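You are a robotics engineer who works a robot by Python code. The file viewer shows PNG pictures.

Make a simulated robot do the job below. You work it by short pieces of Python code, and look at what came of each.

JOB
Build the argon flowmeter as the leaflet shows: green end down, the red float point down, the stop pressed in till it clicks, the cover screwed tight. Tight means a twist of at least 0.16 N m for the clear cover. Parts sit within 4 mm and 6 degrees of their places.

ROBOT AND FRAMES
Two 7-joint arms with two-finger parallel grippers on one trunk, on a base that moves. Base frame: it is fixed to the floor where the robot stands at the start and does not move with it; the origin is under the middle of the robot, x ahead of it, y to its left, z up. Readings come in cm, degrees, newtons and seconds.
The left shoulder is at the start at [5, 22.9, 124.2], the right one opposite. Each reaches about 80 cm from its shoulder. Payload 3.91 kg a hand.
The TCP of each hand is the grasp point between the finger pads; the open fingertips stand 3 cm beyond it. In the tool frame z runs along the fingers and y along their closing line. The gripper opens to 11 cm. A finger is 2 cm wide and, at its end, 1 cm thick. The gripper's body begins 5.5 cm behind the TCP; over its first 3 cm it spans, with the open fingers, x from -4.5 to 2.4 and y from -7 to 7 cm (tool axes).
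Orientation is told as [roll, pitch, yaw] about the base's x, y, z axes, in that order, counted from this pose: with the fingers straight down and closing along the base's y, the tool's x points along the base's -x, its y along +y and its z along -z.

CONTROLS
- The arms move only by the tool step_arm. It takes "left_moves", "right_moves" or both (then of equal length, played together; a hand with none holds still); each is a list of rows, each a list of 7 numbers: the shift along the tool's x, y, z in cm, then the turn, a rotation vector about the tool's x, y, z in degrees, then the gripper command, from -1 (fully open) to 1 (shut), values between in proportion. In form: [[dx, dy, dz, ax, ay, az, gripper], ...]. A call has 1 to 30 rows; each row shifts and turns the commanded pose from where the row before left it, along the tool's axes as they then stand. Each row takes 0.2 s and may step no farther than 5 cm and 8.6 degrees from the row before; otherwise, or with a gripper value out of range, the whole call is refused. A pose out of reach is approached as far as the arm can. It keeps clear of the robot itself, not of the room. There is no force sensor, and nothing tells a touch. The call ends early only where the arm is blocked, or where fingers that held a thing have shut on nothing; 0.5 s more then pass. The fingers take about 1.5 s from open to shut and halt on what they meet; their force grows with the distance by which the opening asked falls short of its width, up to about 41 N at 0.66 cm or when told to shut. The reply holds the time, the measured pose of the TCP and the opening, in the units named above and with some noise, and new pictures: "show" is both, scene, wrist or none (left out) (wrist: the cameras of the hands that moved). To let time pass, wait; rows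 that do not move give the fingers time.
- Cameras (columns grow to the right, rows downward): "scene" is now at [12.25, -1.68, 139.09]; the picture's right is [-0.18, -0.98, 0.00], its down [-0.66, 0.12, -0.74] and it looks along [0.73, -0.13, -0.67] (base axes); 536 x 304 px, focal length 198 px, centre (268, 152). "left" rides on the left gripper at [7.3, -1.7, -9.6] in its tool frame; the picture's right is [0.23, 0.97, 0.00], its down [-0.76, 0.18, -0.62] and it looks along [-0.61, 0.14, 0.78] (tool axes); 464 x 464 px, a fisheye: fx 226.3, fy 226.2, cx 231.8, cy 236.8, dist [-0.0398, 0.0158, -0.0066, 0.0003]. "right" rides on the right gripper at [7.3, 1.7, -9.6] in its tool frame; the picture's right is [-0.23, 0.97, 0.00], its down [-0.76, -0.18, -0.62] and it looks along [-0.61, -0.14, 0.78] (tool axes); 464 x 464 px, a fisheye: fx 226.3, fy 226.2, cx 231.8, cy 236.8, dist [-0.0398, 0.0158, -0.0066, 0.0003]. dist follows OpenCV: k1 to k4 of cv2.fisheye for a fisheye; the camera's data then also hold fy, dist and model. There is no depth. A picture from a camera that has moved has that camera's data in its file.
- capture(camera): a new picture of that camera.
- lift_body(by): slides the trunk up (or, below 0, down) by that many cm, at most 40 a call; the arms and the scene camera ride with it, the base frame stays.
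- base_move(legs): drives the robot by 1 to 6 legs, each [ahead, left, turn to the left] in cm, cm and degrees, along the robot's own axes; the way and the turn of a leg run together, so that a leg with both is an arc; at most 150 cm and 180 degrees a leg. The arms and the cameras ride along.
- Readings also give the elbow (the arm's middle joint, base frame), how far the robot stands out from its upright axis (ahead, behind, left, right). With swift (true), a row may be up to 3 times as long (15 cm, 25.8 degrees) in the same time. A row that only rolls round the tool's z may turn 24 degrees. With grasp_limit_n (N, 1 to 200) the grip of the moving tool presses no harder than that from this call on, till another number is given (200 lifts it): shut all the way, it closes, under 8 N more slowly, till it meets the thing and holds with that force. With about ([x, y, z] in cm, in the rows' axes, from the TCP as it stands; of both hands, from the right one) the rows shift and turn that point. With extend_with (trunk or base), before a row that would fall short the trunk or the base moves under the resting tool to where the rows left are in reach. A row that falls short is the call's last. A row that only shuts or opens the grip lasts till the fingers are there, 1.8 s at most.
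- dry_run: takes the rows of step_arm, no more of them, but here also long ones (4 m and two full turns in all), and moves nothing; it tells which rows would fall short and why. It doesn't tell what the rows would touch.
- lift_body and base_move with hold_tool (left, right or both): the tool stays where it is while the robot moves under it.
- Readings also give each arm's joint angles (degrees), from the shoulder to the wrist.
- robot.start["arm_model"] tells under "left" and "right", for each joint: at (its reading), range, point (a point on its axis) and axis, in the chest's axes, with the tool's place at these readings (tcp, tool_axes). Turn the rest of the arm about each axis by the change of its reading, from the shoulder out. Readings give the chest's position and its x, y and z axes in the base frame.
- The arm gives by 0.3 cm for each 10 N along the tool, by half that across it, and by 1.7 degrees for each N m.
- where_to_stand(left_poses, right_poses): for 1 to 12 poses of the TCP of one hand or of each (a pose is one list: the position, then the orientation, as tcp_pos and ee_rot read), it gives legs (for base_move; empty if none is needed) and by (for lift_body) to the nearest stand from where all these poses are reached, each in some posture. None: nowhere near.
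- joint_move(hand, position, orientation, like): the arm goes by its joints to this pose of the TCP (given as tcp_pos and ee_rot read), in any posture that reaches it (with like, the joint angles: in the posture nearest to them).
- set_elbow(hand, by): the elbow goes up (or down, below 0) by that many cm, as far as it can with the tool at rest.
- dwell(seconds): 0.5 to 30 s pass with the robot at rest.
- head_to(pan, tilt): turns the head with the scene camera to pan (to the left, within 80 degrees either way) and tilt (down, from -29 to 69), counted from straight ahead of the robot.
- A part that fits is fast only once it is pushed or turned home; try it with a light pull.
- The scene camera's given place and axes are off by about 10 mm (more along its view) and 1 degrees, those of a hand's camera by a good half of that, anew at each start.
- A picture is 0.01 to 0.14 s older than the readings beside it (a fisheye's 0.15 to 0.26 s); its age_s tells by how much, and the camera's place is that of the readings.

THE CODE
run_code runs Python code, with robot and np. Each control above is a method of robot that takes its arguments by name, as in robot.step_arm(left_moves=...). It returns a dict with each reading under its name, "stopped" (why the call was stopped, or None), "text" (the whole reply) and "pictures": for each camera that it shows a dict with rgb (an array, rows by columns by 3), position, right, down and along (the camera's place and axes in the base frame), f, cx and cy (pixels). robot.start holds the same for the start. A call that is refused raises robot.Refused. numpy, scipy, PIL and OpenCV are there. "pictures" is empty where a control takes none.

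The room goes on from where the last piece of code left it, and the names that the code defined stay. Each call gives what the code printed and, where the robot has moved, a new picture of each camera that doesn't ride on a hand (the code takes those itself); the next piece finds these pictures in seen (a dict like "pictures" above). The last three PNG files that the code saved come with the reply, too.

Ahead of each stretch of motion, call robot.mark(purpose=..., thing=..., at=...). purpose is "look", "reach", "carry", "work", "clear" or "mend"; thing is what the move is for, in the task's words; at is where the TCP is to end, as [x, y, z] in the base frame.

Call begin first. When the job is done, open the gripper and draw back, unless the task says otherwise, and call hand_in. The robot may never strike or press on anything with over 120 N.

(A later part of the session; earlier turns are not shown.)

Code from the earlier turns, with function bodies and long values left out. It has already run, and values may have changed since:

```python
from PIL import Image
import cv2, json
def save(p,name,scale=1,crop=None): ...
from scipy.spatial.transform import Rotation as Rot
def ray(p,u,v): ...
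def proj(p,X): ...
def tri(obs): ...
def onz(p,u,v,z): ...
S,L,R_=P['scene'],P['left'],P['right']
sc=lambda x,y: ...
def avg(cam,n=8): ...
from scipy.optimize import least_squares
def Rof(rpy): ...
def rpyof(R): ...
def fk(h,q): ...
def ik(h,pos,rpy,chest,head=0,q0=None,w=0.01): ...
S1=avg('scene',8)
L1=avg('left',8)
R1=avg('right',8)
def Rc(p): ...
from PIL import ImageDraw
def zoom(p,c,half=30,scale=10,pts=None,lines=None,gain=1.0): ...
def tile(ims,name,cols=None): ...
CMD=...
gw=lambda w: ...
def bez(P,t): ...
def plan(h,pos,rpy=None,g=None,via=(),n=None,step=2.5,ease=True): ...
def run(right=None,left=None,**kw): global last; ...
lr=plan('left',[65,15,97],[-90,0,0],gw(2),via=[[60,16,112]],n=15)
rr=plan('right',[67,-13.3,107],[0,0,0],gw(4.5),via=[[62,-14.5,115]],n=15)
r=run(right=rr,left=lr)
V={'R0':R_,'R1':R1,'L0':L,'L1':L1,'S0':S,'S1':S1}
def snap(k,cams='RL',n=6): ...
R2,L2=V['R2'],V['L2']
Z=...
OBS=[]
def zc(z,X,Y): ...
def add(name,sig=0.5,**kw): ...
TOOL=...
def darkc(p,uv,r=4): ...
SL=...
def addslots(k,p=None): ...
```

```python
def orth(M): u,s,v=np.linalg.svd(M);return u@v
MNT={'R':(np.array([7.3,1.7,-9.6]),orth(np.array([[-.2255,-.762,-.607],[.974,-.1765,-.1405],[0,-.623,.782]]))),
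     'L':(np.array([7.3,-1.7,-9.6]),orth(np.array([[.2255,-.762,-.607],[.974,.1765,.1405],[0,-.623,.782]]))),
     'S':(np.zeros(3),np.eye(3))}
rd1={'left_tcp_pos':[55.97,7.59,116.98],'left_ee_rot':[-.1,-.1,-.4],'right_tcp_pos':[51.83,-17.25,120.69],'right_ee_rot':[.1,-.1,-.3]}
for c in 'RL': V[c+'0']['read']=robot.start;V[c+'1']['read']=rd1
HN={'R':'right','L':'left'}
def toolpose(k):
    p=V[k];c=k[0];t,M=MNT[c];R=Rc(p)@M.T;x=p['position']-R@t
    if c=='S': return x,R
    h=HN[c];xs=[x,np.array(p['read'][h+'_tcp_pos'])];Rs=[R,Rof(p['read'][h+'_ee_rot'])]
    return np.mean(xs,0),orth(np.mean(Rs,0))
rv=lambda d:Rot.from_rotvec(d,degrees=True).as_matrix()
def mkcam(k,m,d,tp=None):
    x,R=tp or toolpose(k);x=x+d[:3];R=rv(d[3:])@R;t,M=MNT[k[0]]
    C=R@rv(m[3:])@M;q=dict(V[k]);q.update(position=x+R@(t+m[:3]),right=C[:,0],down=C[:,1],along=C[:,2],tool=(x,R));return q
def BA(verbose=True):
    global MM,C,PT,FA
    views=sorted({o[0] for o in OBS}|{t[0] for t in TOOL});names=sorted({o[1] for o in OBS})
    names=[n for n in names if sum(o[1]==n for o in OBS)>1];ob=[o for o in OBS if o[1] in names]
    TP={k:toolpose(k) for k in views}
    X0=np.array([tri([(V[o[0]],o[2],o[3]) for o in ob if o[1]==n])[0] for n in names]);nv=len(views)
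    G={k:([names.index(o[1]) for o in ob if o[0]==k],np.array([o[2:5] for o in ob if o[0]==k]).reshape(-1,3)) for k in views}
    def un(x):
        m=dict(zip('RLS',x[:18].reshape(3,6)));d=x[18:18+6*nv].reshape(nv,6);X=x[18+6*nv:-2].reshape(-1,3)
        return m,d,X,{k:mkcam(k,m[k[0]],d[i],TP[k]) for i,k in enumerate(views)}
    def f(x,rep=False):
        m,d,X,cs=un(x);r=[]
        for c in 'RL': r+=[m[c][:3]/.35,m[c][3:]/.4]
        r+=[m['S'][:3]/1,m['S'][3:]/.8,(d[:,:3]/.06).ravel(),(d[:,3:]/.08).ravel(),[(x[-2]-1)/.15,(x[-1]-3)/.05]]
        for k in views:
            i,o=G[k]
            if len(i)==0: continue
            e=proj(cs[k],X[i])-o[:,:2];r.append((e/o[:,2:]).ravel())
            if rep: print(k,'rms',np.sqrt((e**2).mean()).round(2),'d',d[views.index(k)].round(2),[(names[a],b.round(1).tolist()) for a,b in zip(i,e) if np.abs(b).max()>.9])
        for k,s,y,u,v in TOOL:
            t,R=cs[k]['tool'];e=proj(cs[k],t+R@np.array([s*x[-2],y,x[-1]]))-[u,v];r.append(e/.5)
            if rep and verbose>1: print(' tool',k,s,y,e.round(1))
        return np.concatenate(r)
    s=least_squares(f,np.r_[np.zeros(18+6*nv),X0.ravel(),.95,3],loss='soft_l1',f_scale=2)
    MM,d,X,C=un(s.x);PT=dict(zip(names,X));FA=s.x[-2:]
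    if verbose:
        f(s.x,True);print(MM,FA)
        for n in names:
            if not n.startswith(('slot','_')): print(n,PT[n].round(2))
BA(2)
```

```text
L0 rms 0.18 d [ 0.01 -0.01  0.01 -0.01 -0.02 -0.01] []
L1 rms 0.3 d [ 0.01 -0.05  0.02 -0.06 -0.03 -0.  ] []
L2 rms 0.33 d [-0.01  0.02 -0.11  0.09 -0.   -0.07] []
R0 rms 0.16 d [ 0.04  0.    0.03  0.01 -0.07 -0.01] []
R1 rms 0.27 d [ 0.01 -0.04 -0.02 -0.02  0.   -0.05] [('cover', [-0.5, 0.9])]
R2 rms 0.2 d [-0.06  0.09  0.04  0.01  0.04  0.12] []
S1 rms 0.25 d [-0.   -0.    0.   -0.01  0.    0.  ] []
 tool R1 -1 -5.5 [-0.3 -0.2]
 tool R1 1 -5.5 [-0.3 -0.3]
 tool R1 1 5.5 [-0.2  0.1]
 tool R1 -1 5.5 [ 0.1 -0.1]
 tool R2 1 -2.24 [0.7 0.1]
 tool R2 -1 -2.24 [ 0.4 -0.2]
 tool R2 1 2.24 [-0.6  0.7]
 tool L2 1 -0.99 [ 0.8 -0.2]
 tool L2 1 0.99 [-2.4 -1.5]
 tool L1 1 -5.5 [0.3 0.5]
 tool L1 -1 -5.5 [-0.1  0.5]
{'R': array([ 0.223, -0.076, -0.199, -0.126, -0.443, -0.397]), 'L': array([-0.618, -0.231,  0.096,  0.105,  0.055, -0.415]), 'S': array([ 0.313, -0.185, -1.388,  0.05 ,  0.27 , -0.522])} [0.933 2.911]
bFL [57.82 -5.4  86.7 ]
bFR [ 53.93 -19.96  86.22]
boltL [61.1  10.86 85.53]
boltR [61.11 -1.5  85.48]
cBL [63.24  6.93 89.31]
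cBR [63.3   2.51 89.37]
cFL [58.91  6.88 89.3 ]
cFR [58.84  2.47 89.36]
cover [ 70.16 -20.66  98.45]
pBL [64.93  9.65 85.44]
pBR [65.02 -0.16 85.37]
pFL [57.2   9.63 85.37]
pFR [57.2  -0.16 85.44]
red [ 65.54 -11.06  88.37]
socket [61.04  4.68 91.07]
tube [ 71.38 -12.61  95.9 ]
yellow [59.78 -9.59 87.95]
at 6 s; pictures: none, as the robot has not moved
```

```python
robot.mark(purpose="reach",thing="tube with the green end",at=[71.35,-12.6,95.5])
run(right=plan('right',[71.35,-12.62,100],[0,0,0],gw(3.6),via=[[71.35,-12.62,104]],n=6))
snap(3)
def cam(k):
    if k in C: return C[k]
    if k[0]=='L':
        q=dict(C[LREF]);q['rgb']=V[k]['rgb'];return q
    if k[0]=='S':
        q=dict(C['S1']);q['rgb']=V[k]['rgb'];return q
    return mkcam(k,MM[k[0]],np.zeros(6))
LREF='L2'
def circ(c,r,n=60,ax=(0,0,1)):
    a=np.linspace(0,2*np.pi,n,endpoint=False);ax=np.array(ax,float)/np.linalg.norm(ax);e1=np.cross([0,1,0],ax);e1/=np.linalg.norm(e1);e2=np.cross(ax,e1)
    return np.array(c)+r*(np.outer(np.cos(a),e1)+np.outer(np.sin(a),e2))
c=cam('R3');pts=[proj(c,X) for X in PT.values()]
zoom(c,(232,170),(75,90),8,pts,[proj(c,circ(PT['tube'],1.1))],gain=1.2).save('r.png')
zoom(c,(290,65),(110,55),7,pts,gain=1.2).save('r2.png')
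c=cam('L3');t,R=cam('R3')['tool']
zoom(c,(230,160),(65,35),10,[proj(c,t+R@np.array([x,y,2.95])) for x in(-.95,.95) for y in(-1.8,1.8)]+[proj(c,X) for X in PT.values()],gain=1.2).save('l.png')
print(toolpose('R3')[0],toolpose('L3')[0],toolpose('L2')[0])
```

```text
right cmd [ 71.35 -12.62 100.  ] [-0.  0.  0.] read [71.17, -12.69, 99.95] [-0.1, 0.2, 0.0] diff [-0.18 -0.07 -0.05] w 3.56 q [82.8, 31.1, -89.2, 88.9, -96.0, 87.2, -122.4] stopped None t 7.2
[ 71.281 -12.736  99.917] [65.002 14.948 96.923] [65.097 15.013 96.967]
at 7 s; pictures: scene, r.png, r2.png, l.png
```

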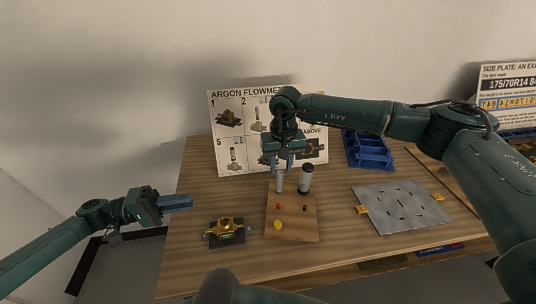

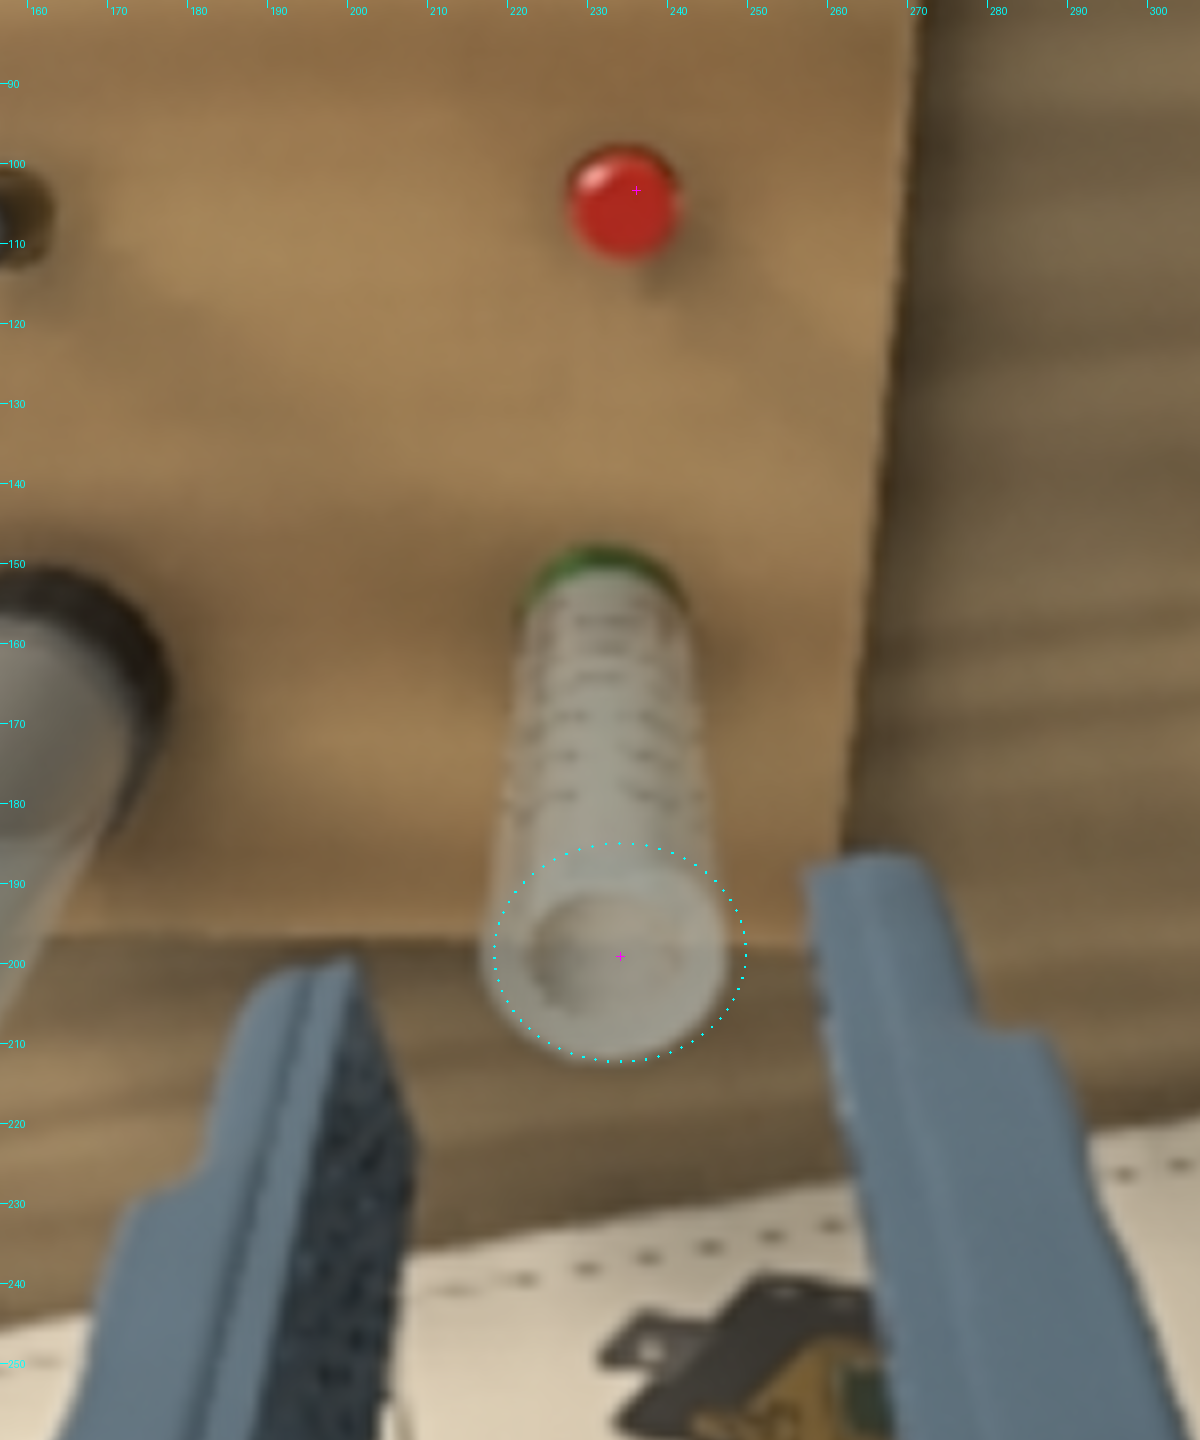

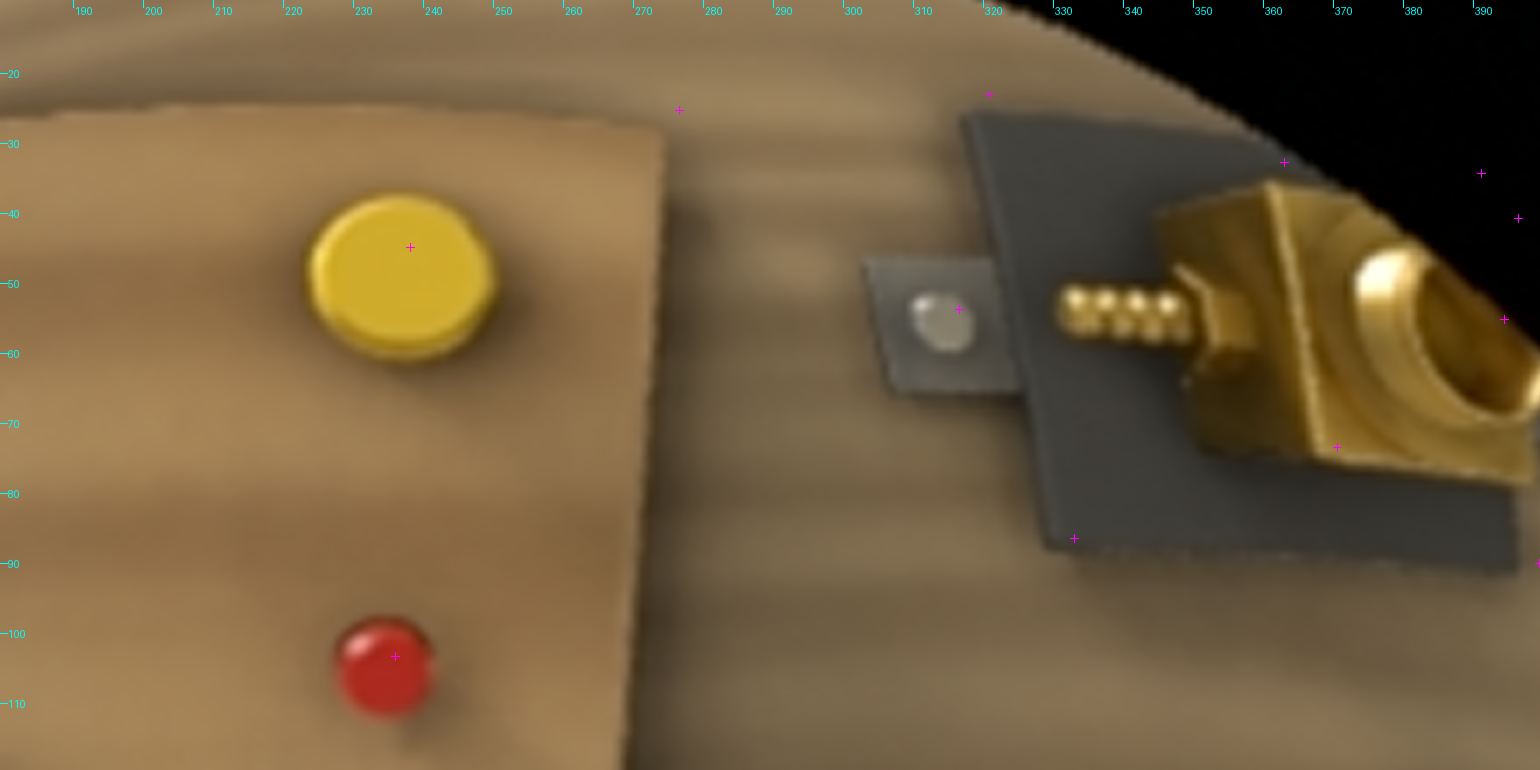

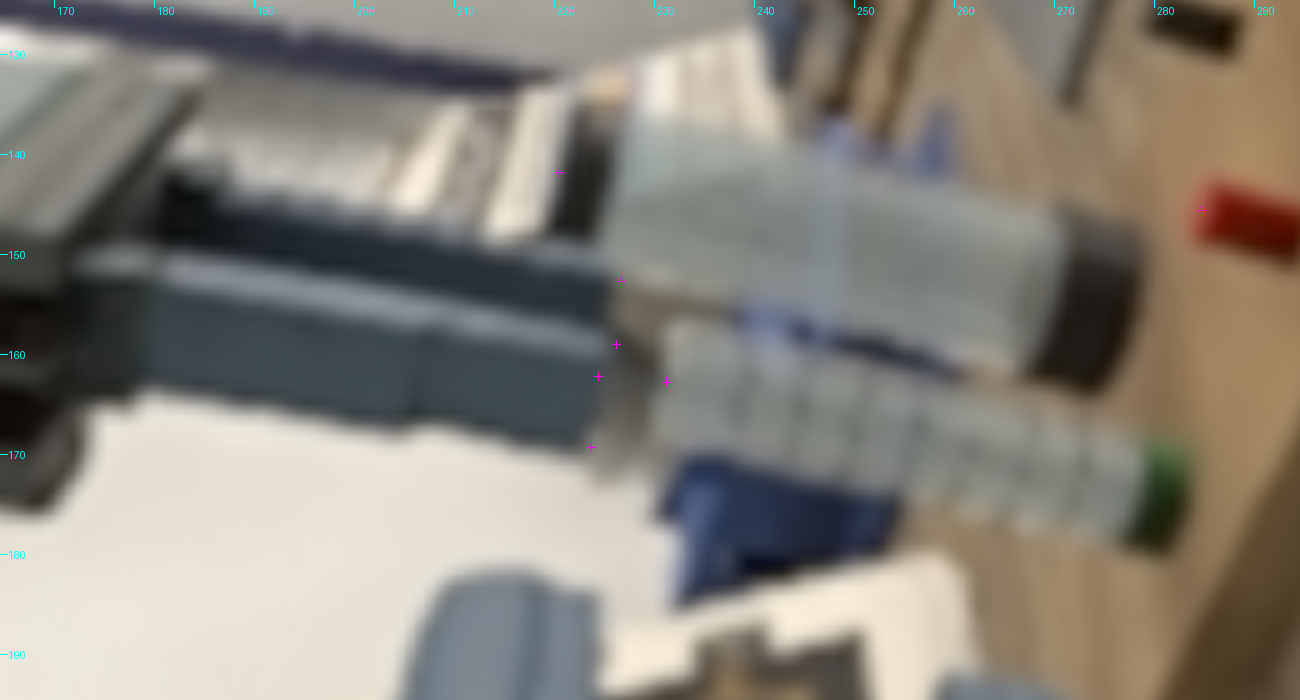

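```python
Z['R3a']=(157,80,8);Z['R3b']=(180,10,7)
add('red',.3,R3a=(624,205));add('tube',.3,R3a=(604,962));add('yellow',.3,R3b=(401,270));add('bFL',.5,R3b=(666,129))
add('pFR',R3b=(972,110));add('pBR',R3b=(1058,550));add('boltR',.4,R3b=(945,320));add('cFR',R3b=(1269,182));add('cBR',R3b=(1320,458));add('cBL',R3b=(1535,485));add('pBL',R3b=(1521,575))
TOOL+=[('R3',1,-1.79,*zc('R3a',353,955)),('R3',-1,-1.79,*zc('R3a',422,1142)),('R3',1,1.79,*zc('R3a',802,870))]
TOOL=[t for t in TOOL if not(t[0]=='L2' and t[2]>0)]
addslots('R3',cam('R3'))
def toolpose(k):
    p=V[k];c=k[0];t,M=MNT[c];R=Rc(p)@M.T;x=p['position']-R@t
    if c=='S': return x,R
    h=HN[c];xs=[x,np.array(p['read'][h+'_tcp_pos'])];Rs=[R,Rof(p['read'][h+'_ee_rot'])]
    if 'cmd' in p: xs+=[p['cmd'][h][0]]*2
    return np.mean(xs,0),orth(np.mean(Rs,0))
print();BA(2)
for k in ['R2','R3']: print(k,C[k]['tool'][0],rpyof(C[k]['tool'][1]),V[k]['cmd']['right'][0])
t,R=C['R3']['tool'];print('tube in tool',R.T@(PT['tube']-t))
```

```text
R3 1 [-0.1  1.6]; R3 2 [-0.1  1.6]; R3 3 [-0.   1.6]; R3 4 [0.3 1.4]; 
L0 rms 0.16 d [-0.01  0.   -0.01  0.    0.02 -0.01] []
L1 rms 0.33 d [ 0.04 -0.07  0.01 -0.08 -0.05  0.02] []
L2 rms 0.3 d [ 0.06  0.04 -0.14  0.09 -0.01 -0.03] []
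R0 rms 0.14 d [ 0.04 -0.    0.03  0.01 -0.07 -0.02] []
R1 rms 0.29 d [ 0.02 -0.08 -0.01 -0.03 -0.01 -0.09] [('cFR', [0.2, 0.9]), ('cover', [-0.6, 1.0])]
R2 rms 0.22 d [-0.03  0.05 -0.02  0.01  0.02  0.05] []
R3 rms 0.17 d [-0.16  0.05  0.14  0.02  0.05  0.06] []
S1 rms 0.24 d [-0.   -0.    0.   -0.01  0.    0.  ] []
 tool R1 -1 -5.5 [-0.2 -0.2]
 tool R1 1 -5.5 [-0.3 -0.4]
 tool R1 1 5.5 [-0.5 -0.2]
 tool R1 -1 5.5 [-0.  -0.2]
 tool R2 1 -2.24 [ 0.6 -0.1]
 tool R2 -1 -2.24 [ 0.4 -0.2]
 tool R2 1 2.24 [-0.8  0.4]
 tool L2 1 -0.99 [-0. -1.]
 tool L1 1 -5.5 [0.1 0.2]
 tool L1 -1 -5.5 [-0.2  0.2]
 tool R3 1 -1.79 [1.  0.6]
 tool R3 -1 -1.79 [0.3 0.2]
 tool R3 1 1.79 [-0.5  0.2]
{'R': array([ 0.182, -0.054, -0.278, -0.108, -0.242, -0.326]), 'L': array([-0.605, -0.19 , -0.086, -0.034,  0.17 , -0.217]), 'S': array([ 0.29 , -0.243, -1.583, -0.011,  0.341, -0.446])} [0.94  2.882]
bFL [57.81 -5.41 86.48]
bFR [ 53.86 -20.03  86.1 ]
boltL [61.16 10.95 85.34]
boltR [61.1  -1.5  85.34]
cBL [63.29  6.95 89.12]
cBR [63.33  2.53 89.25]
cFL [58.93  6.95 89.14]
cFR [58.88  2.53 89.18]
cover [ 70.19 -20.78  98.35]
pBL [65.02  9.7  85.23]
pBR [65.06 -0.15 85.17]
pFL [57.22  9.74 85.16]
pFR [57.2  -0.14 85.21]
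red [ 65.56 -11.12  88.18]
socket [61.08  4.73 90.92]
tube [ 71.46 -12.69  95.78]
yellow [59.8  -9.62 87.74]
R2 [ 66.969 -13.207 106.974] [-0.056  0.204  0.052] [ 67.  -13.3 107. ]
R3 [ 71.16  -12.628 100.093] [-0.079  0.264  0.079] [ 71.35 -12.62 100.  ]
tube in tool [-0.316 -0.055  4.312]
at 7 s; pictures: none, as the robot has not moved
```

```python
run(right=plan('right',[71.6,-12.67,95.4],[0.1,-0.2,0],via=[[71.6,-12.67,99]],n=4))
snap(4)
def edges(c,P3,cen,w=3.0,ch=None,sign=0):
    """subpixel edge search along image normals for projected 3D points"""
    from scipy.ndimage import map_coordinates
    a=np.asarray(c['rgb'],float);U=proj(c,P3);T=np.gradient(U,axis=0);N=np.c_[T[:,1],-T[:,0]];N/=np.linalg.norm(N,axis=1)[:,None]
    N*=np.sign(((U-proj(c,cen))*N).sum(1))[:,None];s=np.arange(-w,w+.01,.1);out=[]
    chans=[a[...,i] for i in range(3)] if ch is None else [ch(a)]
    Q=U[:,None,:]+s[None,:,None]*N[:,None,:]
    pr=np.stack([map_coordinates(x,[Q[...,1],Q[...,0]],order=3) for x in chans],-1)
    g=np.gradient(pr,.1,axis=1);g=np.linalg.norm(g,axis=2) if sign==0 else sign*g.sum(2)
    i=g.argmax(1);ok=(i>0)&(i<len(s)-1)
    return Q[np.arange(len(U)),i],g.max(1)*ok,N
c=cam('R4');pts=[proj(c,X) for X in PT.values()];t,R=c['tool']
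zoom(c,(232,150),(75,125),6,pts,[proj(c,circ(t+R@[0,0,z],1.08)) for z in(-0.3,8.4)],gain=1.2).save('r.png')
c=cam('L4')
zoom(c,(240,160),(65,35),10,[proj(c,t+R@np.array([x,y,2.95])) for x in(-.95,.95) for y in(-1.8,1.8)]+[proj(c,X) for X in PT.values()],gain=1.2).save('l.png')
```

```text
right cmd [ 71.6  -12.67  95.4 ] [ 0.1 -0.2 -0. ] read [71.51, -12.7, 95.47] [-0.1, -0.3, 0.2] diff [-0.09 -0.03  0.07] w 3.56 q [78.6, 29.9, -91.3, 86.3, -99.7, 82.4, -123.3] stopped None t 8.5
at 8 s; pictures: scene, r.png, l.png
```

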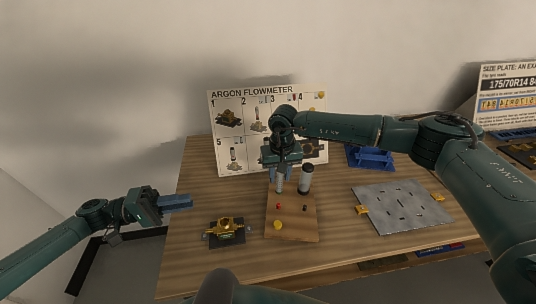

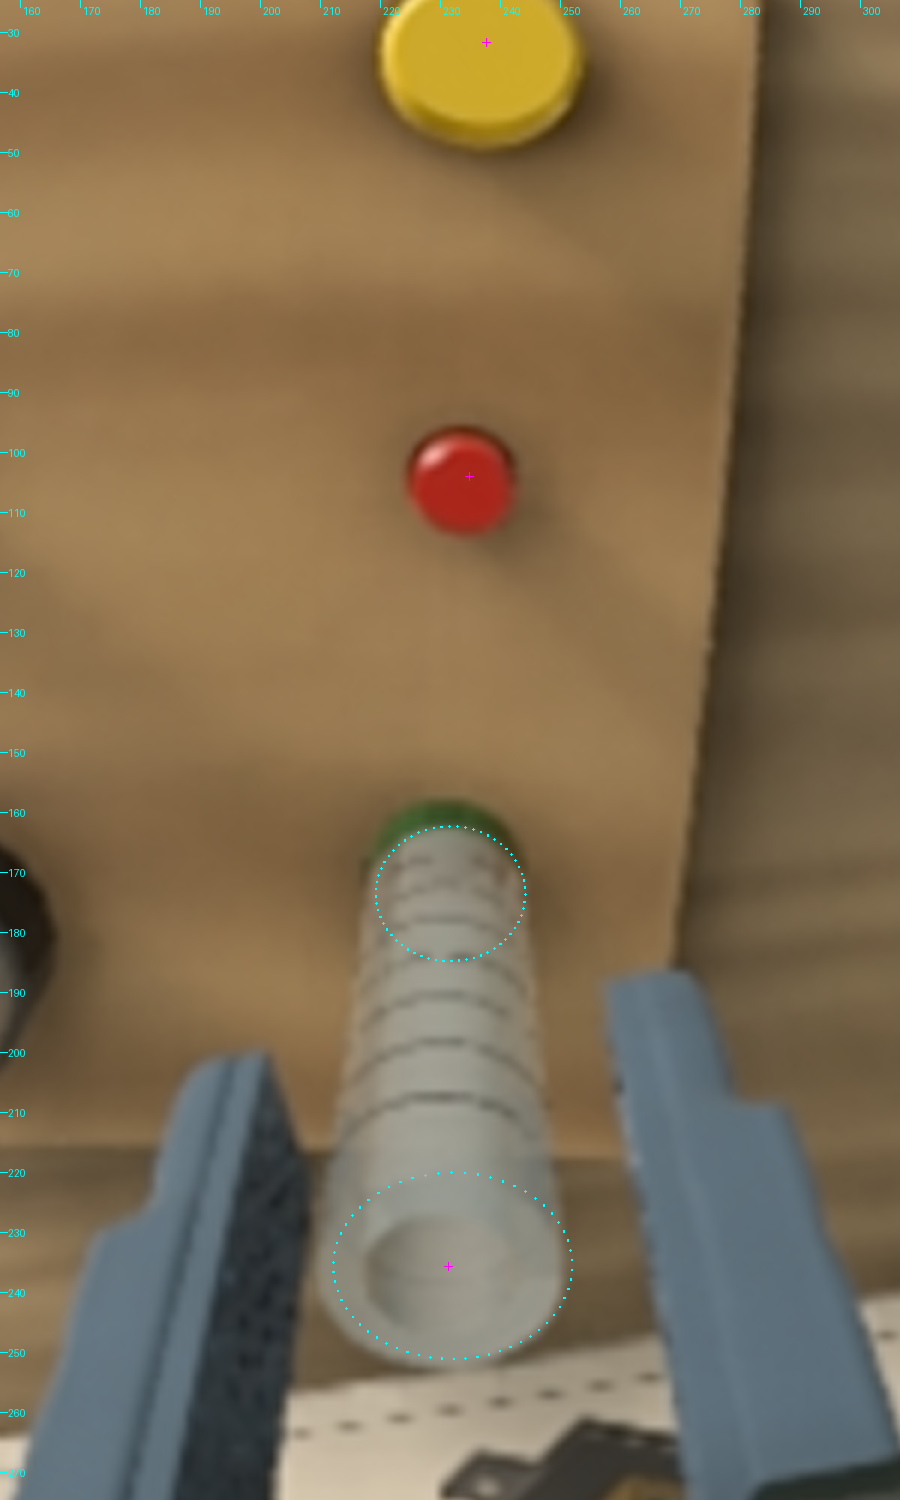

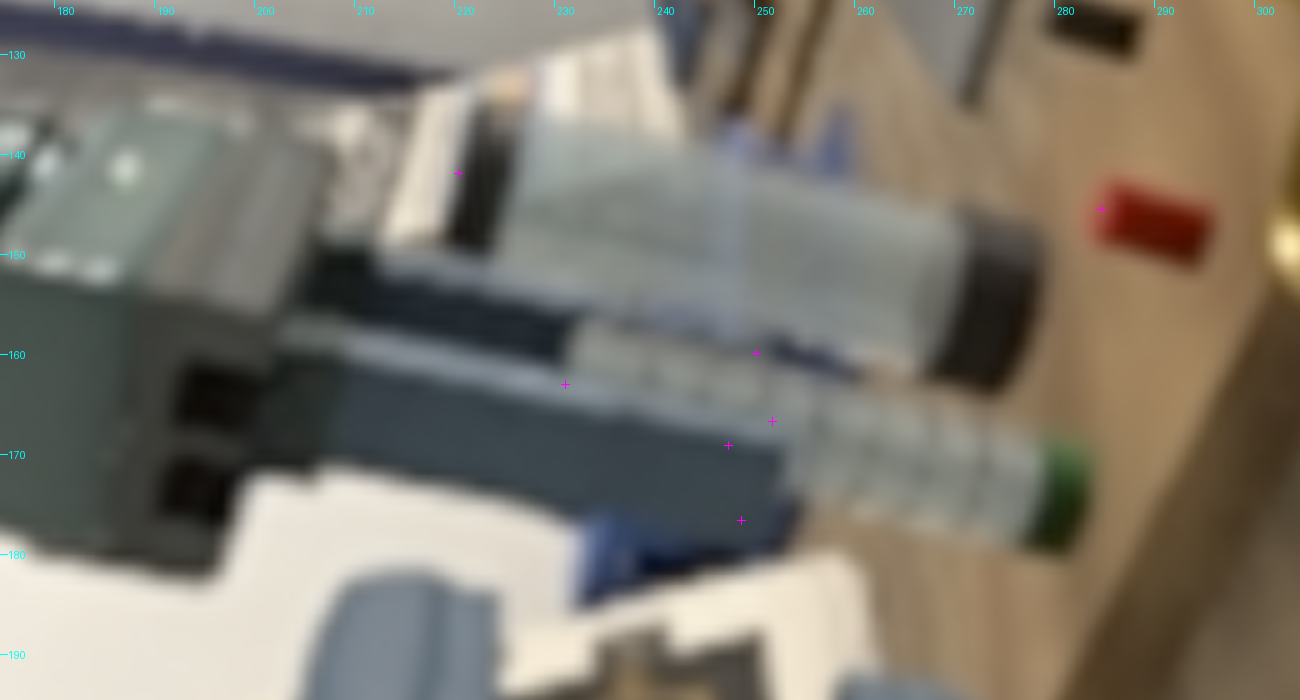

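```python
Z['R4']=(157,25,6)
add('red',.3,R4=(462,485));add('tube',.4,R4=(441,1275))
def chain(h,*segs):
    keep=[np.copy(x) for x in CMD[h]];keep[2]=float(keep[2]);rows=[]
    for s in segs:
        rr=plan(h,**s);rows+=rr;p,R,g=CMD[h]
        for w in rr: p=p+R@np.array(w[:3]);R=R@rv(w[3:6]);g=w[6]
        CMD[h]=[p,R,g]
    CMD[h]=keep;return rows
run(right=[[0,-0.07,0,0,0,0,gw(3.0)],[0,0,0,0,0,0,1]],grasp_limit_n=25)
snap(5)
c=cam('R5');t,R=c['tool']
zoom(c,(232,190),(60,85),6,[],[proj(c,circ(t+R@[0,0,z],1.1)) for z in(-0.3,8.4)],gain=1.2).save('r.png')
```

```text
right cmd [ 71.6  -12.74  95.4 ] [ 0.1 -0.2 -0. ] read [71.5, -12.7, 95.45] [-0.1, -0.3, 0.2] diff [-0.1   0.04  0.05] w 2.06 q [78.6, 29.9, -91.3, 86.3, -99.7, 82.4, -123.3] stopped None t 9.6
at 10 s; pictures: scene, r.png
```

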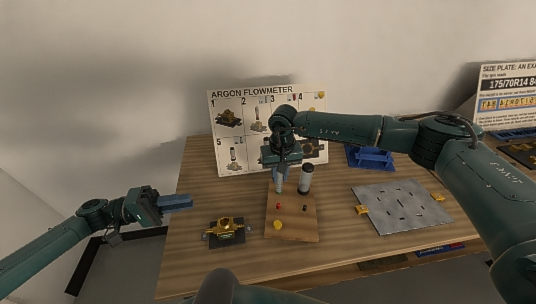

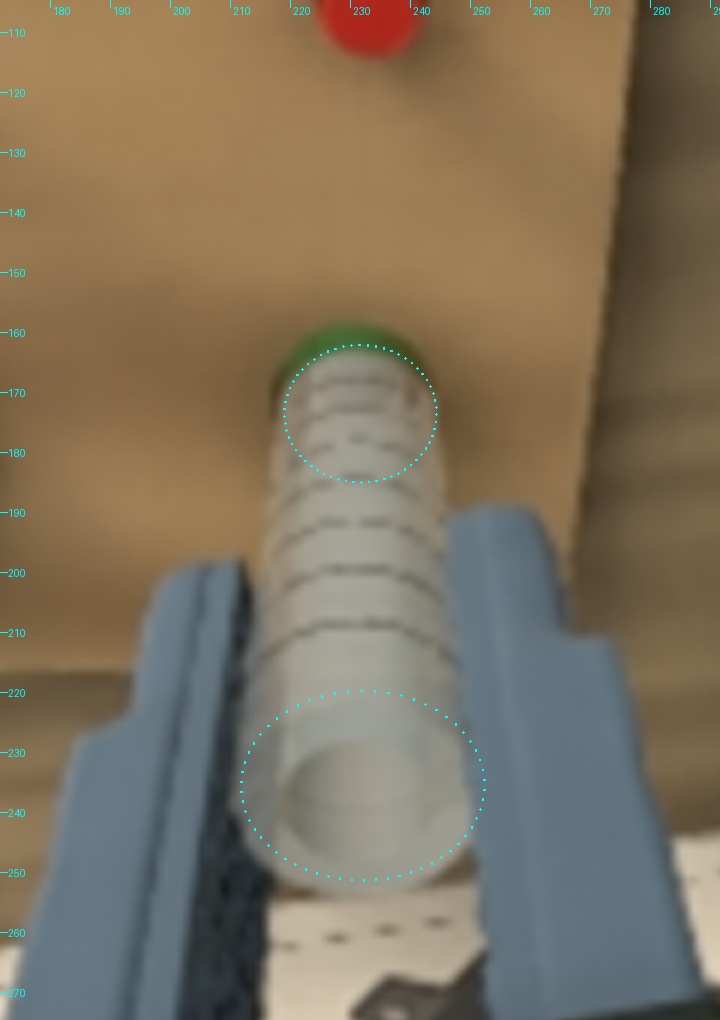

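```python
robot.mark(purpose="carry",thing="tube with the green end",at=[61.1,4.7,99.5])
rows=chain('right',dict(pos=[71.6,-12.74,98.4],n=3,ease=False),dict(pos=[61.1,4.73,103.0],via=[[71.6,-12.74,106],[61.1,4.73,107]],n=11))
run(right=rows)
snap(6)
c=cam('R6');t,R=c['tool'];pts=[proj(c,X) for X in PT.values()]
zoom(c,(232,175),(85,85),7,pts,[proj(c,circ(t+R@[0,0,z],1.1)) for z in(-0.3,10)],gain=1.2).save('r.png')
c=cam('L6')
zoom(c,(270,130),(75,45),10,[proj(c,X) for X in PT.values()],[proj(c,circ(t+R@[0,0,z],1.1)) for z in(3,10)],gain=1.2).save('l.png')
```

```text
right cmd [ 61.1    4.73 103.  ] [ 0.1 -0.2 -0. ] read [61.03, 4.9, 103.09] [0.2, -0.4, 0.1] diff [-0.07  0.17  0.09] w 2.02 q [85.4, 8.2, -89.2, 95.3, -94.8, 90.3, -93.3] stopped None t 12.8
at 13 s; pictures: scene, r.png, l.png
```

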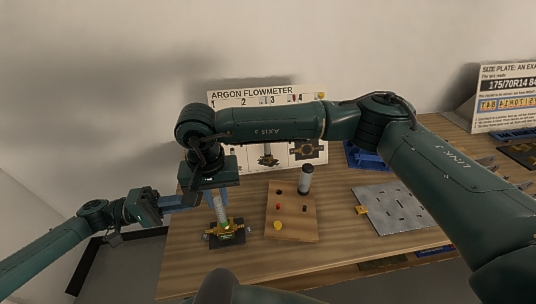

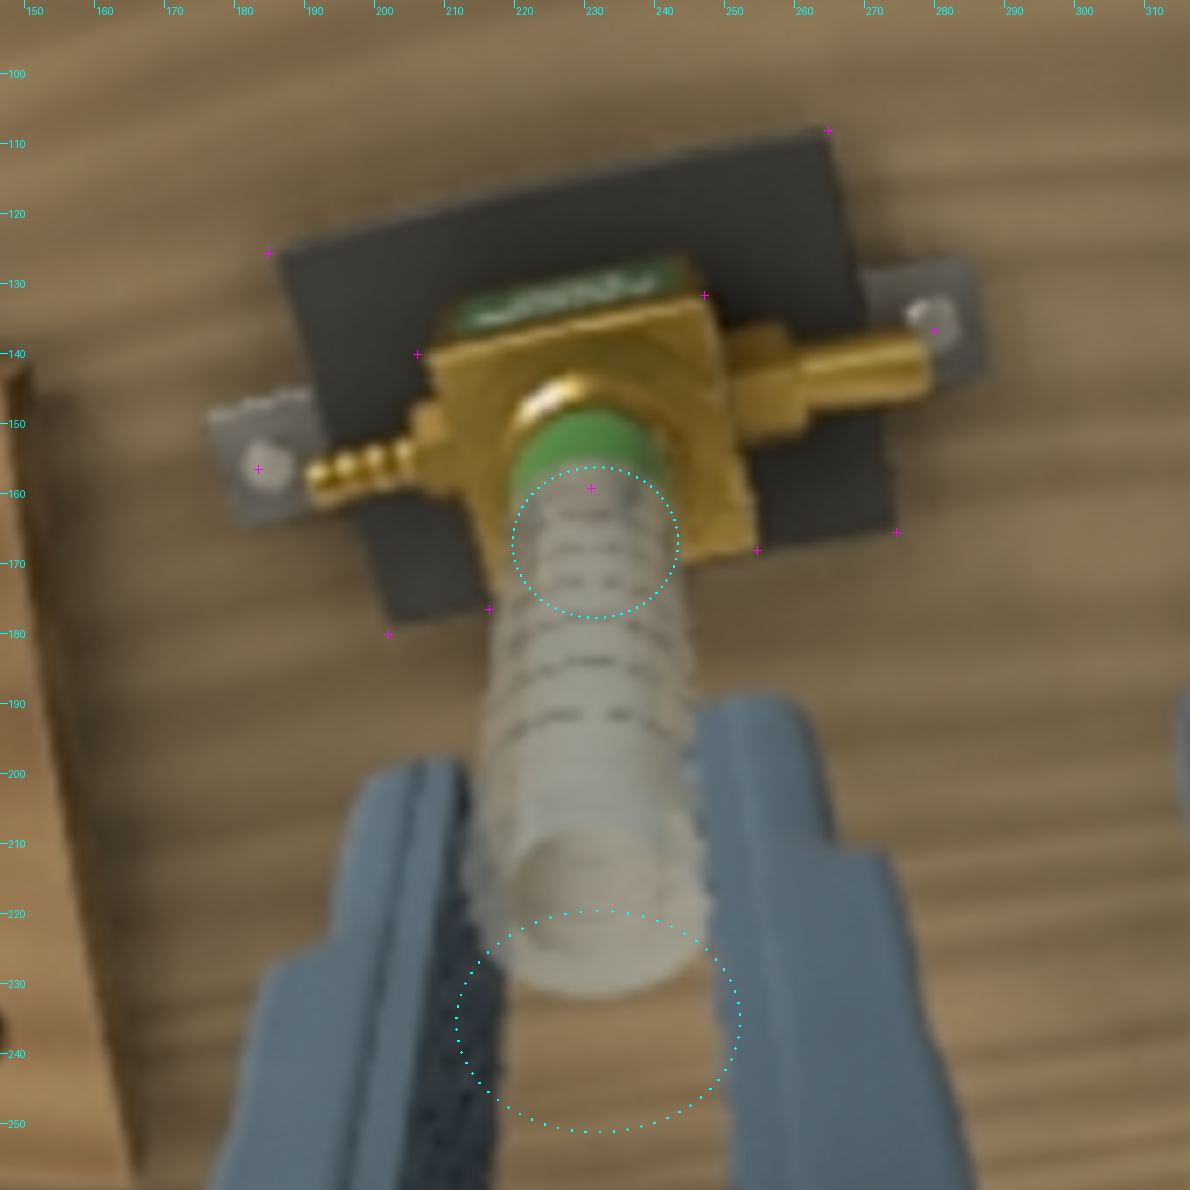

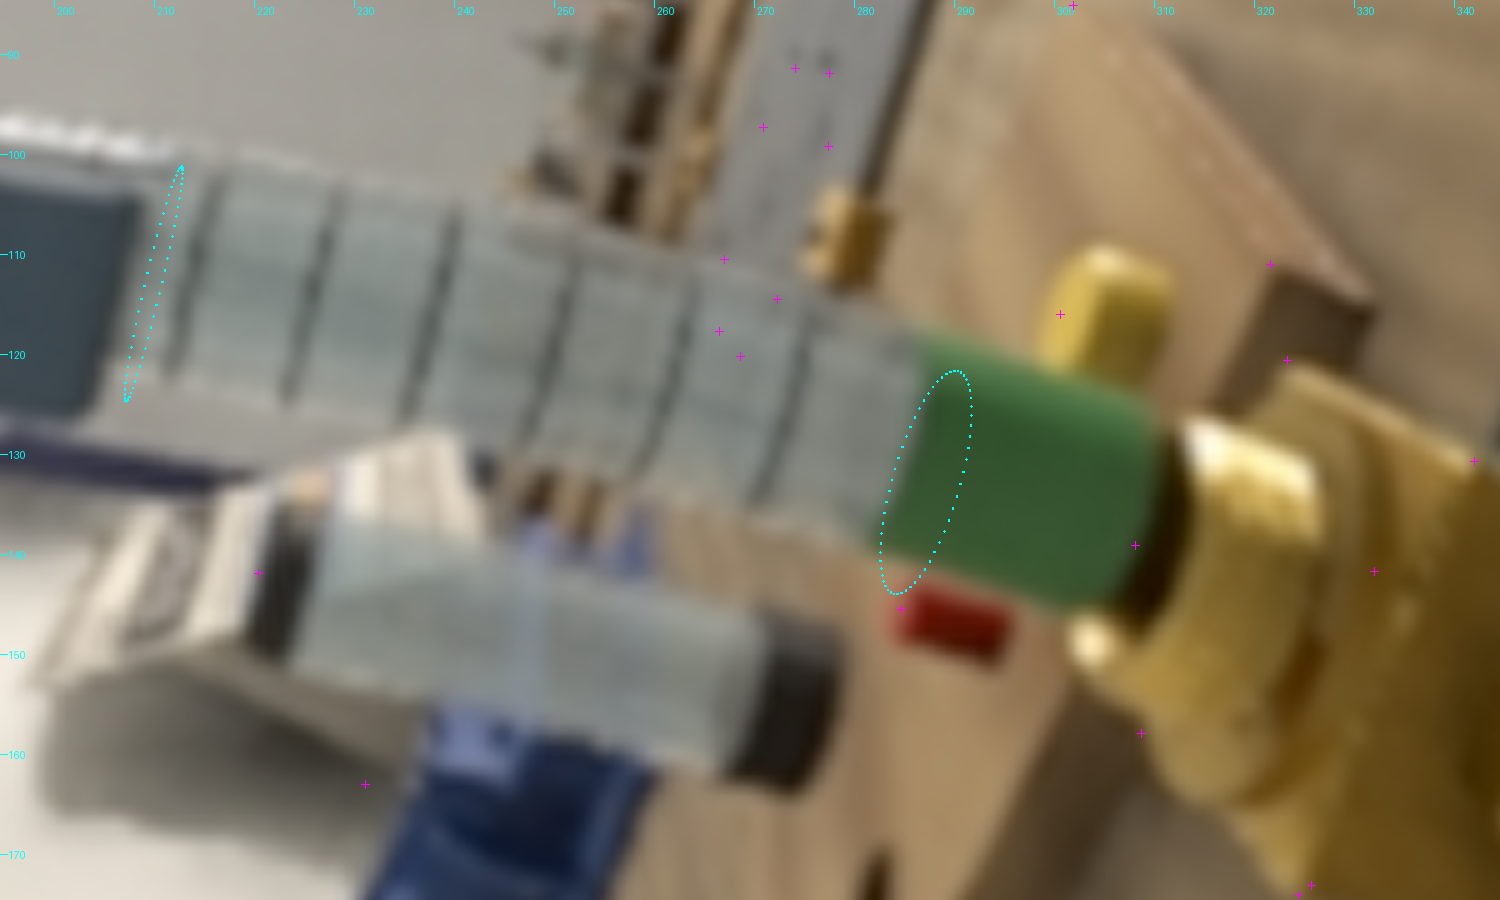

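```python
Z['R6']=(147,90,7)
add('pFR',R6=(275,254));add('pFL',R6=(830,130));add('pBR',R6=(393,631));add('pBL',R6=(899,528));add('cFR',R6=(428,354));add('cFL',R6=(709,293));add('cBL',R6=(761,547));add('boltR',.3,R6=(267,467));add('boltL',.4,R6=(935,324))
BA()
snap(7)
print('img diff',np.abs(V['R7']['rgb']-V['R6']['rgb'])[140:240,210:250].mean())
C['R7']=dict(C['R6'],rgb=V['R7']['rgb'])
def ortho(c,cen,hw=2.5,z0=88,z1=103,s=60,gain=1.2,grid=True):
    """picture resampled on the vertical plane through cen that faces the camera; columns = lateral offset"""
    d=np.array([*(np.array(cen[:2])-c['position'][:2]),0]);d/=np.linalg.norm(d);e=np.cross(d,[0,0,1])
    a=np.arange(-hw,hw,1/s);z=np.arange(z1,z0,-1/s);X=np.array([*cen[:2],0])+a[None,:,None]*e+z[:,None,None]*np.array([0,0,1.])
    U=proj(c,X).astype(np.float32);im=cv2.remap(np.asarray(c['rgb'],np.float32),U[...,0],U[...,1],cv2.INTER_CUBIC)
    I=Image.fromarray((255*(np.clip(im,0,255)/255)**(1/gain)).astype(np.uint8));D=ImageDraw.Draw(I)
    if grid:
        for zz in range(int(np.ceil(z0)),int(z1)+1):
            y=(z1-zz)*s;D.line([(0,y),(8,y)],fill='cyan');D.text((10,y-5),str(zz),fill='cyan')
            for aa in np.arange(-1.5,1.6,.5): x=(aa+hw)*s;D.line([(x,y-3),(x,y+3)],fill='magenta' if aa==0 else 'cyan');D.line([(x-2,y),(x+2,y)],fill='cyan')
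        D.text((30,2),'right=%s'%e[:2].round(2),fill='yellow')
    return I,im,a,z,e
def lat(c,cen,za,zb,r,w=.35,ch=None):
    I,im,a,z,e=ortho(c,cen,r+1,za,zb,100,grid=False);pr=im.mean(0)
    if ch is not None: pr=ch(pr)[:,None]
    g=np.linalg.norm(np.gradient(cv2.GaussianBlur(pr,(1,0),sigmaX=0.01,sigmaY=3),axis=0),axis=1);o=[]
    for s in(-1,1):
        m=np.abs(a-s*r)<w;i=np.where(m)[0][g[m].argmax()];k=slice(i-8,i+9);ww=np.clip(g[k]-.6*g[i],0,None);o.append((a[k]*ww).sum()/ww.sum())
    return round((o[0]+o[1])/2,3),round((o[1]-o[0])/2,3),e[:2].round(3)
SK=PT['socket'].copy()
tile([ortho(cam(k),SK,z0=88,z1=104)[0] for k in ['L2','L7','R7','S2']],'o.png')
green=lambda p:p[...,1]-.5*(p[...,0]+p[...,2])
print('boss L',lat(cam('L2'),SK,90.0,90.7,1.35))
for k in['L7','R7']:
    print(k,'green',lat(cam(k),SK,91.6,93,1.1,ch=green),lat(cam(k),SK,91.6,93,1.1))
    for z in range(93,101): print(z,lat(cam(k),SK,z+.3,z+1.3,1.1))
print(C['R6']['tool'][0],rpyof(C['R6']['tool'][1]))
```

```text
L0 rms 0.13 d [-0.02  0.   -0.02  0.01  0.04 -0.  ] []
L1 rms 0.34 d [ 0.04 -0.07  0.   -0.08 -0.05  0.02] []
L2 rms 0.33 d [ 0.08  0.04 -0.18  0.09 -0.02 -0.02] []
R0 rms 0.12 d [ 0.02  0.01  0.02  0.02 -0.04 -0.  ] []
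R1 rms 0.29 d [ 0.01 -0.07  0.   -0.03 -0.01 -0.07] [('cFR', [0.3, 0.9]), ('cover', [-0.7, 0.9])]
R2 rms 0.22 d [-0.01  0.04 -0.03  0.    0.01  0.06] []
R3 rms 0.18 d [-0.11  0.02  0.12  0.01  0.04  0.06] []
R4 rms 0.06 d [-0.04  0.06 -0.02  0.01  0.   -0.01] []
R6 rms 0.2 d [ 0.01 -0.06  0.05 -0.02 -0.01 -0.03] []
S1 rms 0.23 d [-0.   -0.    0.   -0.01  0.    0.  ] []
{'R': array([ 0.193, -0.022, -0.322,  0.003, -0.279, -0.288]), 'L': array([-0.615, -0.185, -0.105,  0.002,  0.165, -0.232]), 'S': array([ 0.251, -0.27 , -1.62 , -0.002,  0.378, -0.516])} [0.94  2.838]
bFL [57.85 -5.43 86.44]
bFR [ 53.88 -20.08  86.1 ]
boltL [61.17 10.93 85.26]
boltR [61.16 -1.5  85.24]
cBL [63.34  6.94 89.08]
cBR [63.38  2.52 89.21]
cFL [58.97  6.94 89.09]
cFR [58.93  2.54 89.14]
cover [ 70.25 -20.83  98.34]
pBL [65.07  9.69 85.17]
pBR [65.12 -0.17 85.11]
pFL [57.25  9.72 85.11]
pFR [57.25 -0.16 85.17]
red [ 65.62 -11.16  88.14]
socket [61.11  4.72 90.88]
tube [ 71.53 -12.72  95.77]
yellow [59.83 -9.66 87.7 ]
img diff 1.2273055555555554
boss L (np.float64(-0.079), np.float64(1.473), array([-0.991, -0.133]))
L7 green (np.float64(0.225), np.float64(1.124), array([-0.991, -0.133])) (np.float64(0.238), np.float64(1.054), array([-0.991, -0.133]))
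93 (np.float64(0.228), np.float64(1.174), array([-0.991, -0.133]))
94 (np.float64(0.207), np.float64(1.168), array([-0.991, -0.133]))
95 (np.float64(0.238), np.float64(1.144), array([-0.991, -0.133]))
96 (np.float64(0.085), np.float64(1.386), array([-0.991, -0.133]))
97 (np.float64(0.213), np.float64(1.004), array([-0.991, -0.133]))
98 (np.float64(0.208), np.float64(0.996), array([-0.991, -0.133]))
99 (np.float64(0.175), np.float64(0.944), array([-0.991, -0.133]))
100 (np.float64(-0.168), np.float64(1.223), array([-0.991, -0.133]))
R7 green (np.float64(0.076), np.float64(1.06), array([-0.205, -0.979])) (np.float64(0.16), np.float64(1.053), array([-0.205, -0.979]))
93 (np.float64(0.323), np.float64(1.156), array([-0.205, -0.979]))
94 (np.float64(0.14), np.float64(1.172), array([-0.205, -0.979]))
95 (np.float64(0.112), np.float64(1.133), array([-0.205, -0.979]))
96 (np.float64(0.09), np.float64(1.14), array([-0.205, -0.979]))
97 (np.float64(0.155), np.float64(1.063), array([-0.205, -0.979]))
98 (np.float64(0.139), np.float64(1.098), array([-0.205, -0.979]))
99 (np.float64(0.16), np.float64(1.091), array([-0.205, -0.979]))
100 (np.float64(0.293), np.float64(1.162), array([-0.205, -0.979]))
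[ 61.095   4.665 103.086] [ 0.161 -0.361  0.042]
at 13 s; pictures: o.png
```

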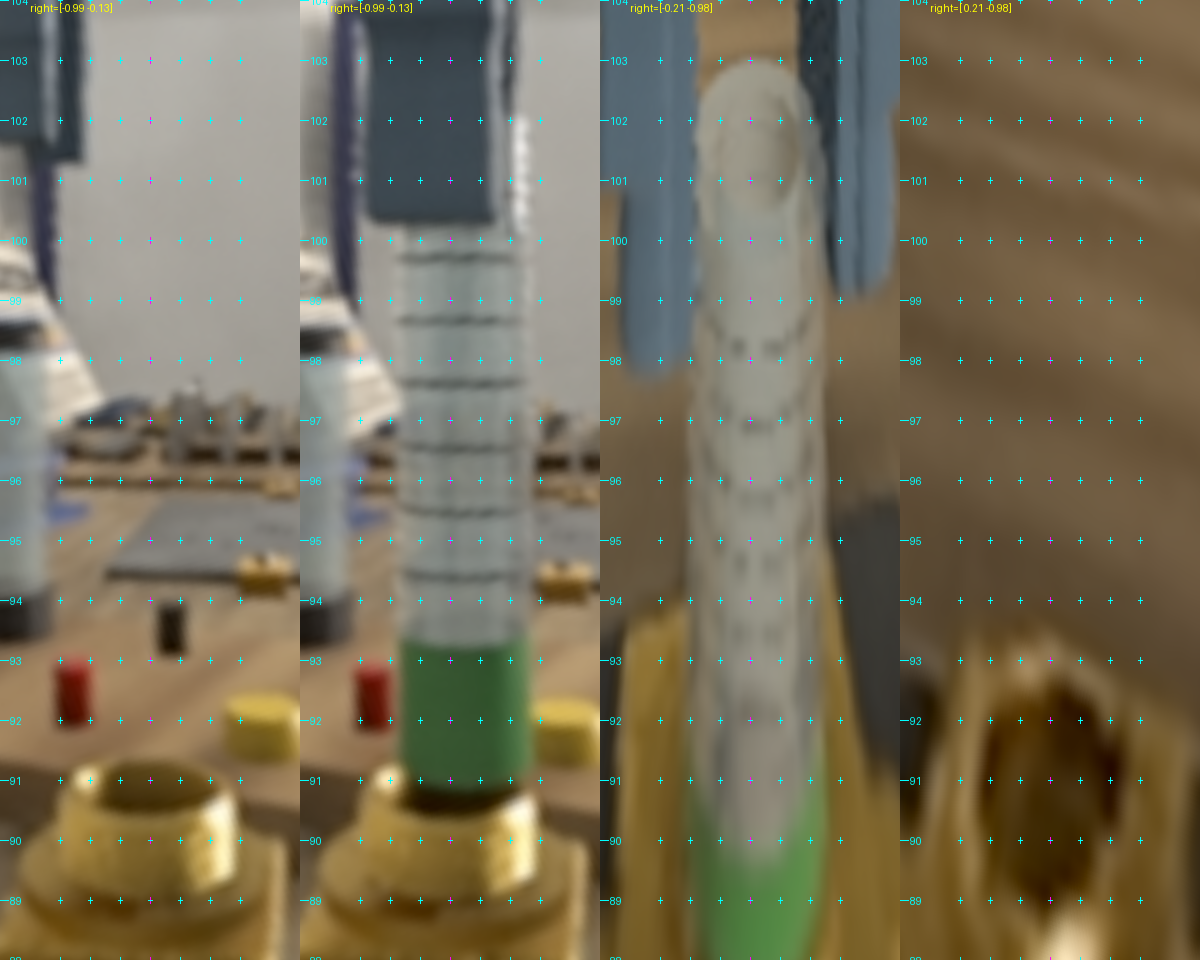

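```python
SK=np.array([61.16,4.735,90.88])
def shift(d,n=1,g=None,**kw): return run(right=plan('right',CMD['right'][0]+np.array(d),g=g,n=n,ease=False),**kw)
shift([0.27,0.10,0],1)
snap(8)
from scipy.ndimage import map_coordinates
def register(k,ref,planes,c0=None,verbose=True):
    """refine the pose of view k photometrically against the calibrated view ref on known 3D points"""
    cr=cam(ref);X=np.concatenate(planes);g=lambda c:cv2.GaussianBlur(np.log(np.asarray(c['rgb'],np.float32)+20),(0,0),1.0)
    def samp(a,U): return np.stack([map_coordinates(a[...,i],[U[:,1],U[:,0]],order=1) for i in range(3)],1)
    A=samp(g(cr),proj(cr,X));B=g(V[k]);tp=toolpose(k)
    def f(d):
        c=mkcam(k,MM[k[0]],d,tp);e=samp(B,proj(c,X))-A;e-=np.median(e,0)
        return np.r_[e.ravel()/.1,d[:3]/.1,d[3:]/.02]
    s=least_squares(f,np.zeros(6),loss='soft_l1',diff_step=None,x_scale=.1,jac=lambda d:np.stack([(f(d+.01*e)-f(d-.01*e))/.02 for e in np.eye(6)],1))
    C[k]=mkcam(k,MM[k[0]],s.x,tp)
    if verbose: print('reg',k,s.x.round(3),'tool',C[k]['tool'][0].round(3),rpyof(C[k]['tool'][1]).round(2),'rms',np.sqrt((s.fun**2).mean()).round(2))
    return C[k]
def patch(x0,x1,y0,y1,z,s=.08):
    a,b=np.meshgrid(np.arange(x0,x1,s),np.arange(y0,y1,s));return np.c_[a.ravel(),b.ravel(),np.full(a.size,z)]
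BODY=[patch(56.6,58,-0.8,10.3,85.13),patch(58,65.6,-2.9,0.1,85.13),patch(58,60,9,12.4,85.13),patch(58.6,59.3,2.2,7.3,89.12)]
def report(k,r=1.1,zs=((91.6,93),(94,96),(97,99.5))):
    for za,zb in zs:
        a=lat(cam('L%d'%k),SK,za,zb,r,.3);b=lat(cam('R%d'%k),SK,za,zb,r,.3)
        print((za,zb),'L',a[:2],'R',b[:2],'offset xy',np.linalg.solve(np.array([a[2],b[2]]),[a[0],b[0]]))
register('R8','R6',BODY);report(8)
tile([ortho(cam(k),SK,z0=86,z1=103)[0] for k in ['L2','L8','R8']],'o.png')
c=cam('R8');zoom(c,(232,160),(35,30),14,[],[proj(c,circ(SK,1.47)),proj(c,circ(SK+[0,0,.35],1.1))],gain=1.2).save('r.png')
```

```text
right cmd [ 61.37   4.83 103.  ] [ 0.1 -0.2 -0. ] read [61.45, 4.78, 103.06] [0.3, -0.4, 0.2] diff [ 0.08 -0.05  0.06] w 2.02 q [85.4, 8.2, -89.2, 94.6, -94.8, 90.2, -94.1] stopped None t 13.5
reg R8 [-0.094  0.057 -0.365 -0.019 -0.025 -0.082] tool [ 61.314   4.855 102.664] [ 0.28 -0.4   0.06] rms 0.23
(91.6, 93) L (np.float64(-0.075), np.float64(1.142)) R (np.float64(-0.066), np.float64(1.014)) offset xy [0.069 0.052]
(94, 96) L (np.float64(-0.002), np.float64(1.161)) R (np.float64(-0.135), np.float64(1.109)) offset xy [-0.018  0.143]
(97, 99.5) L (np.float64(-0.025), np.float64(1.013)) R (np.float64(-0.088), np.float64(1.079)) offset xy [0.013 0.087]
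at 13 s; pictures: scene, o.png, r.png
```

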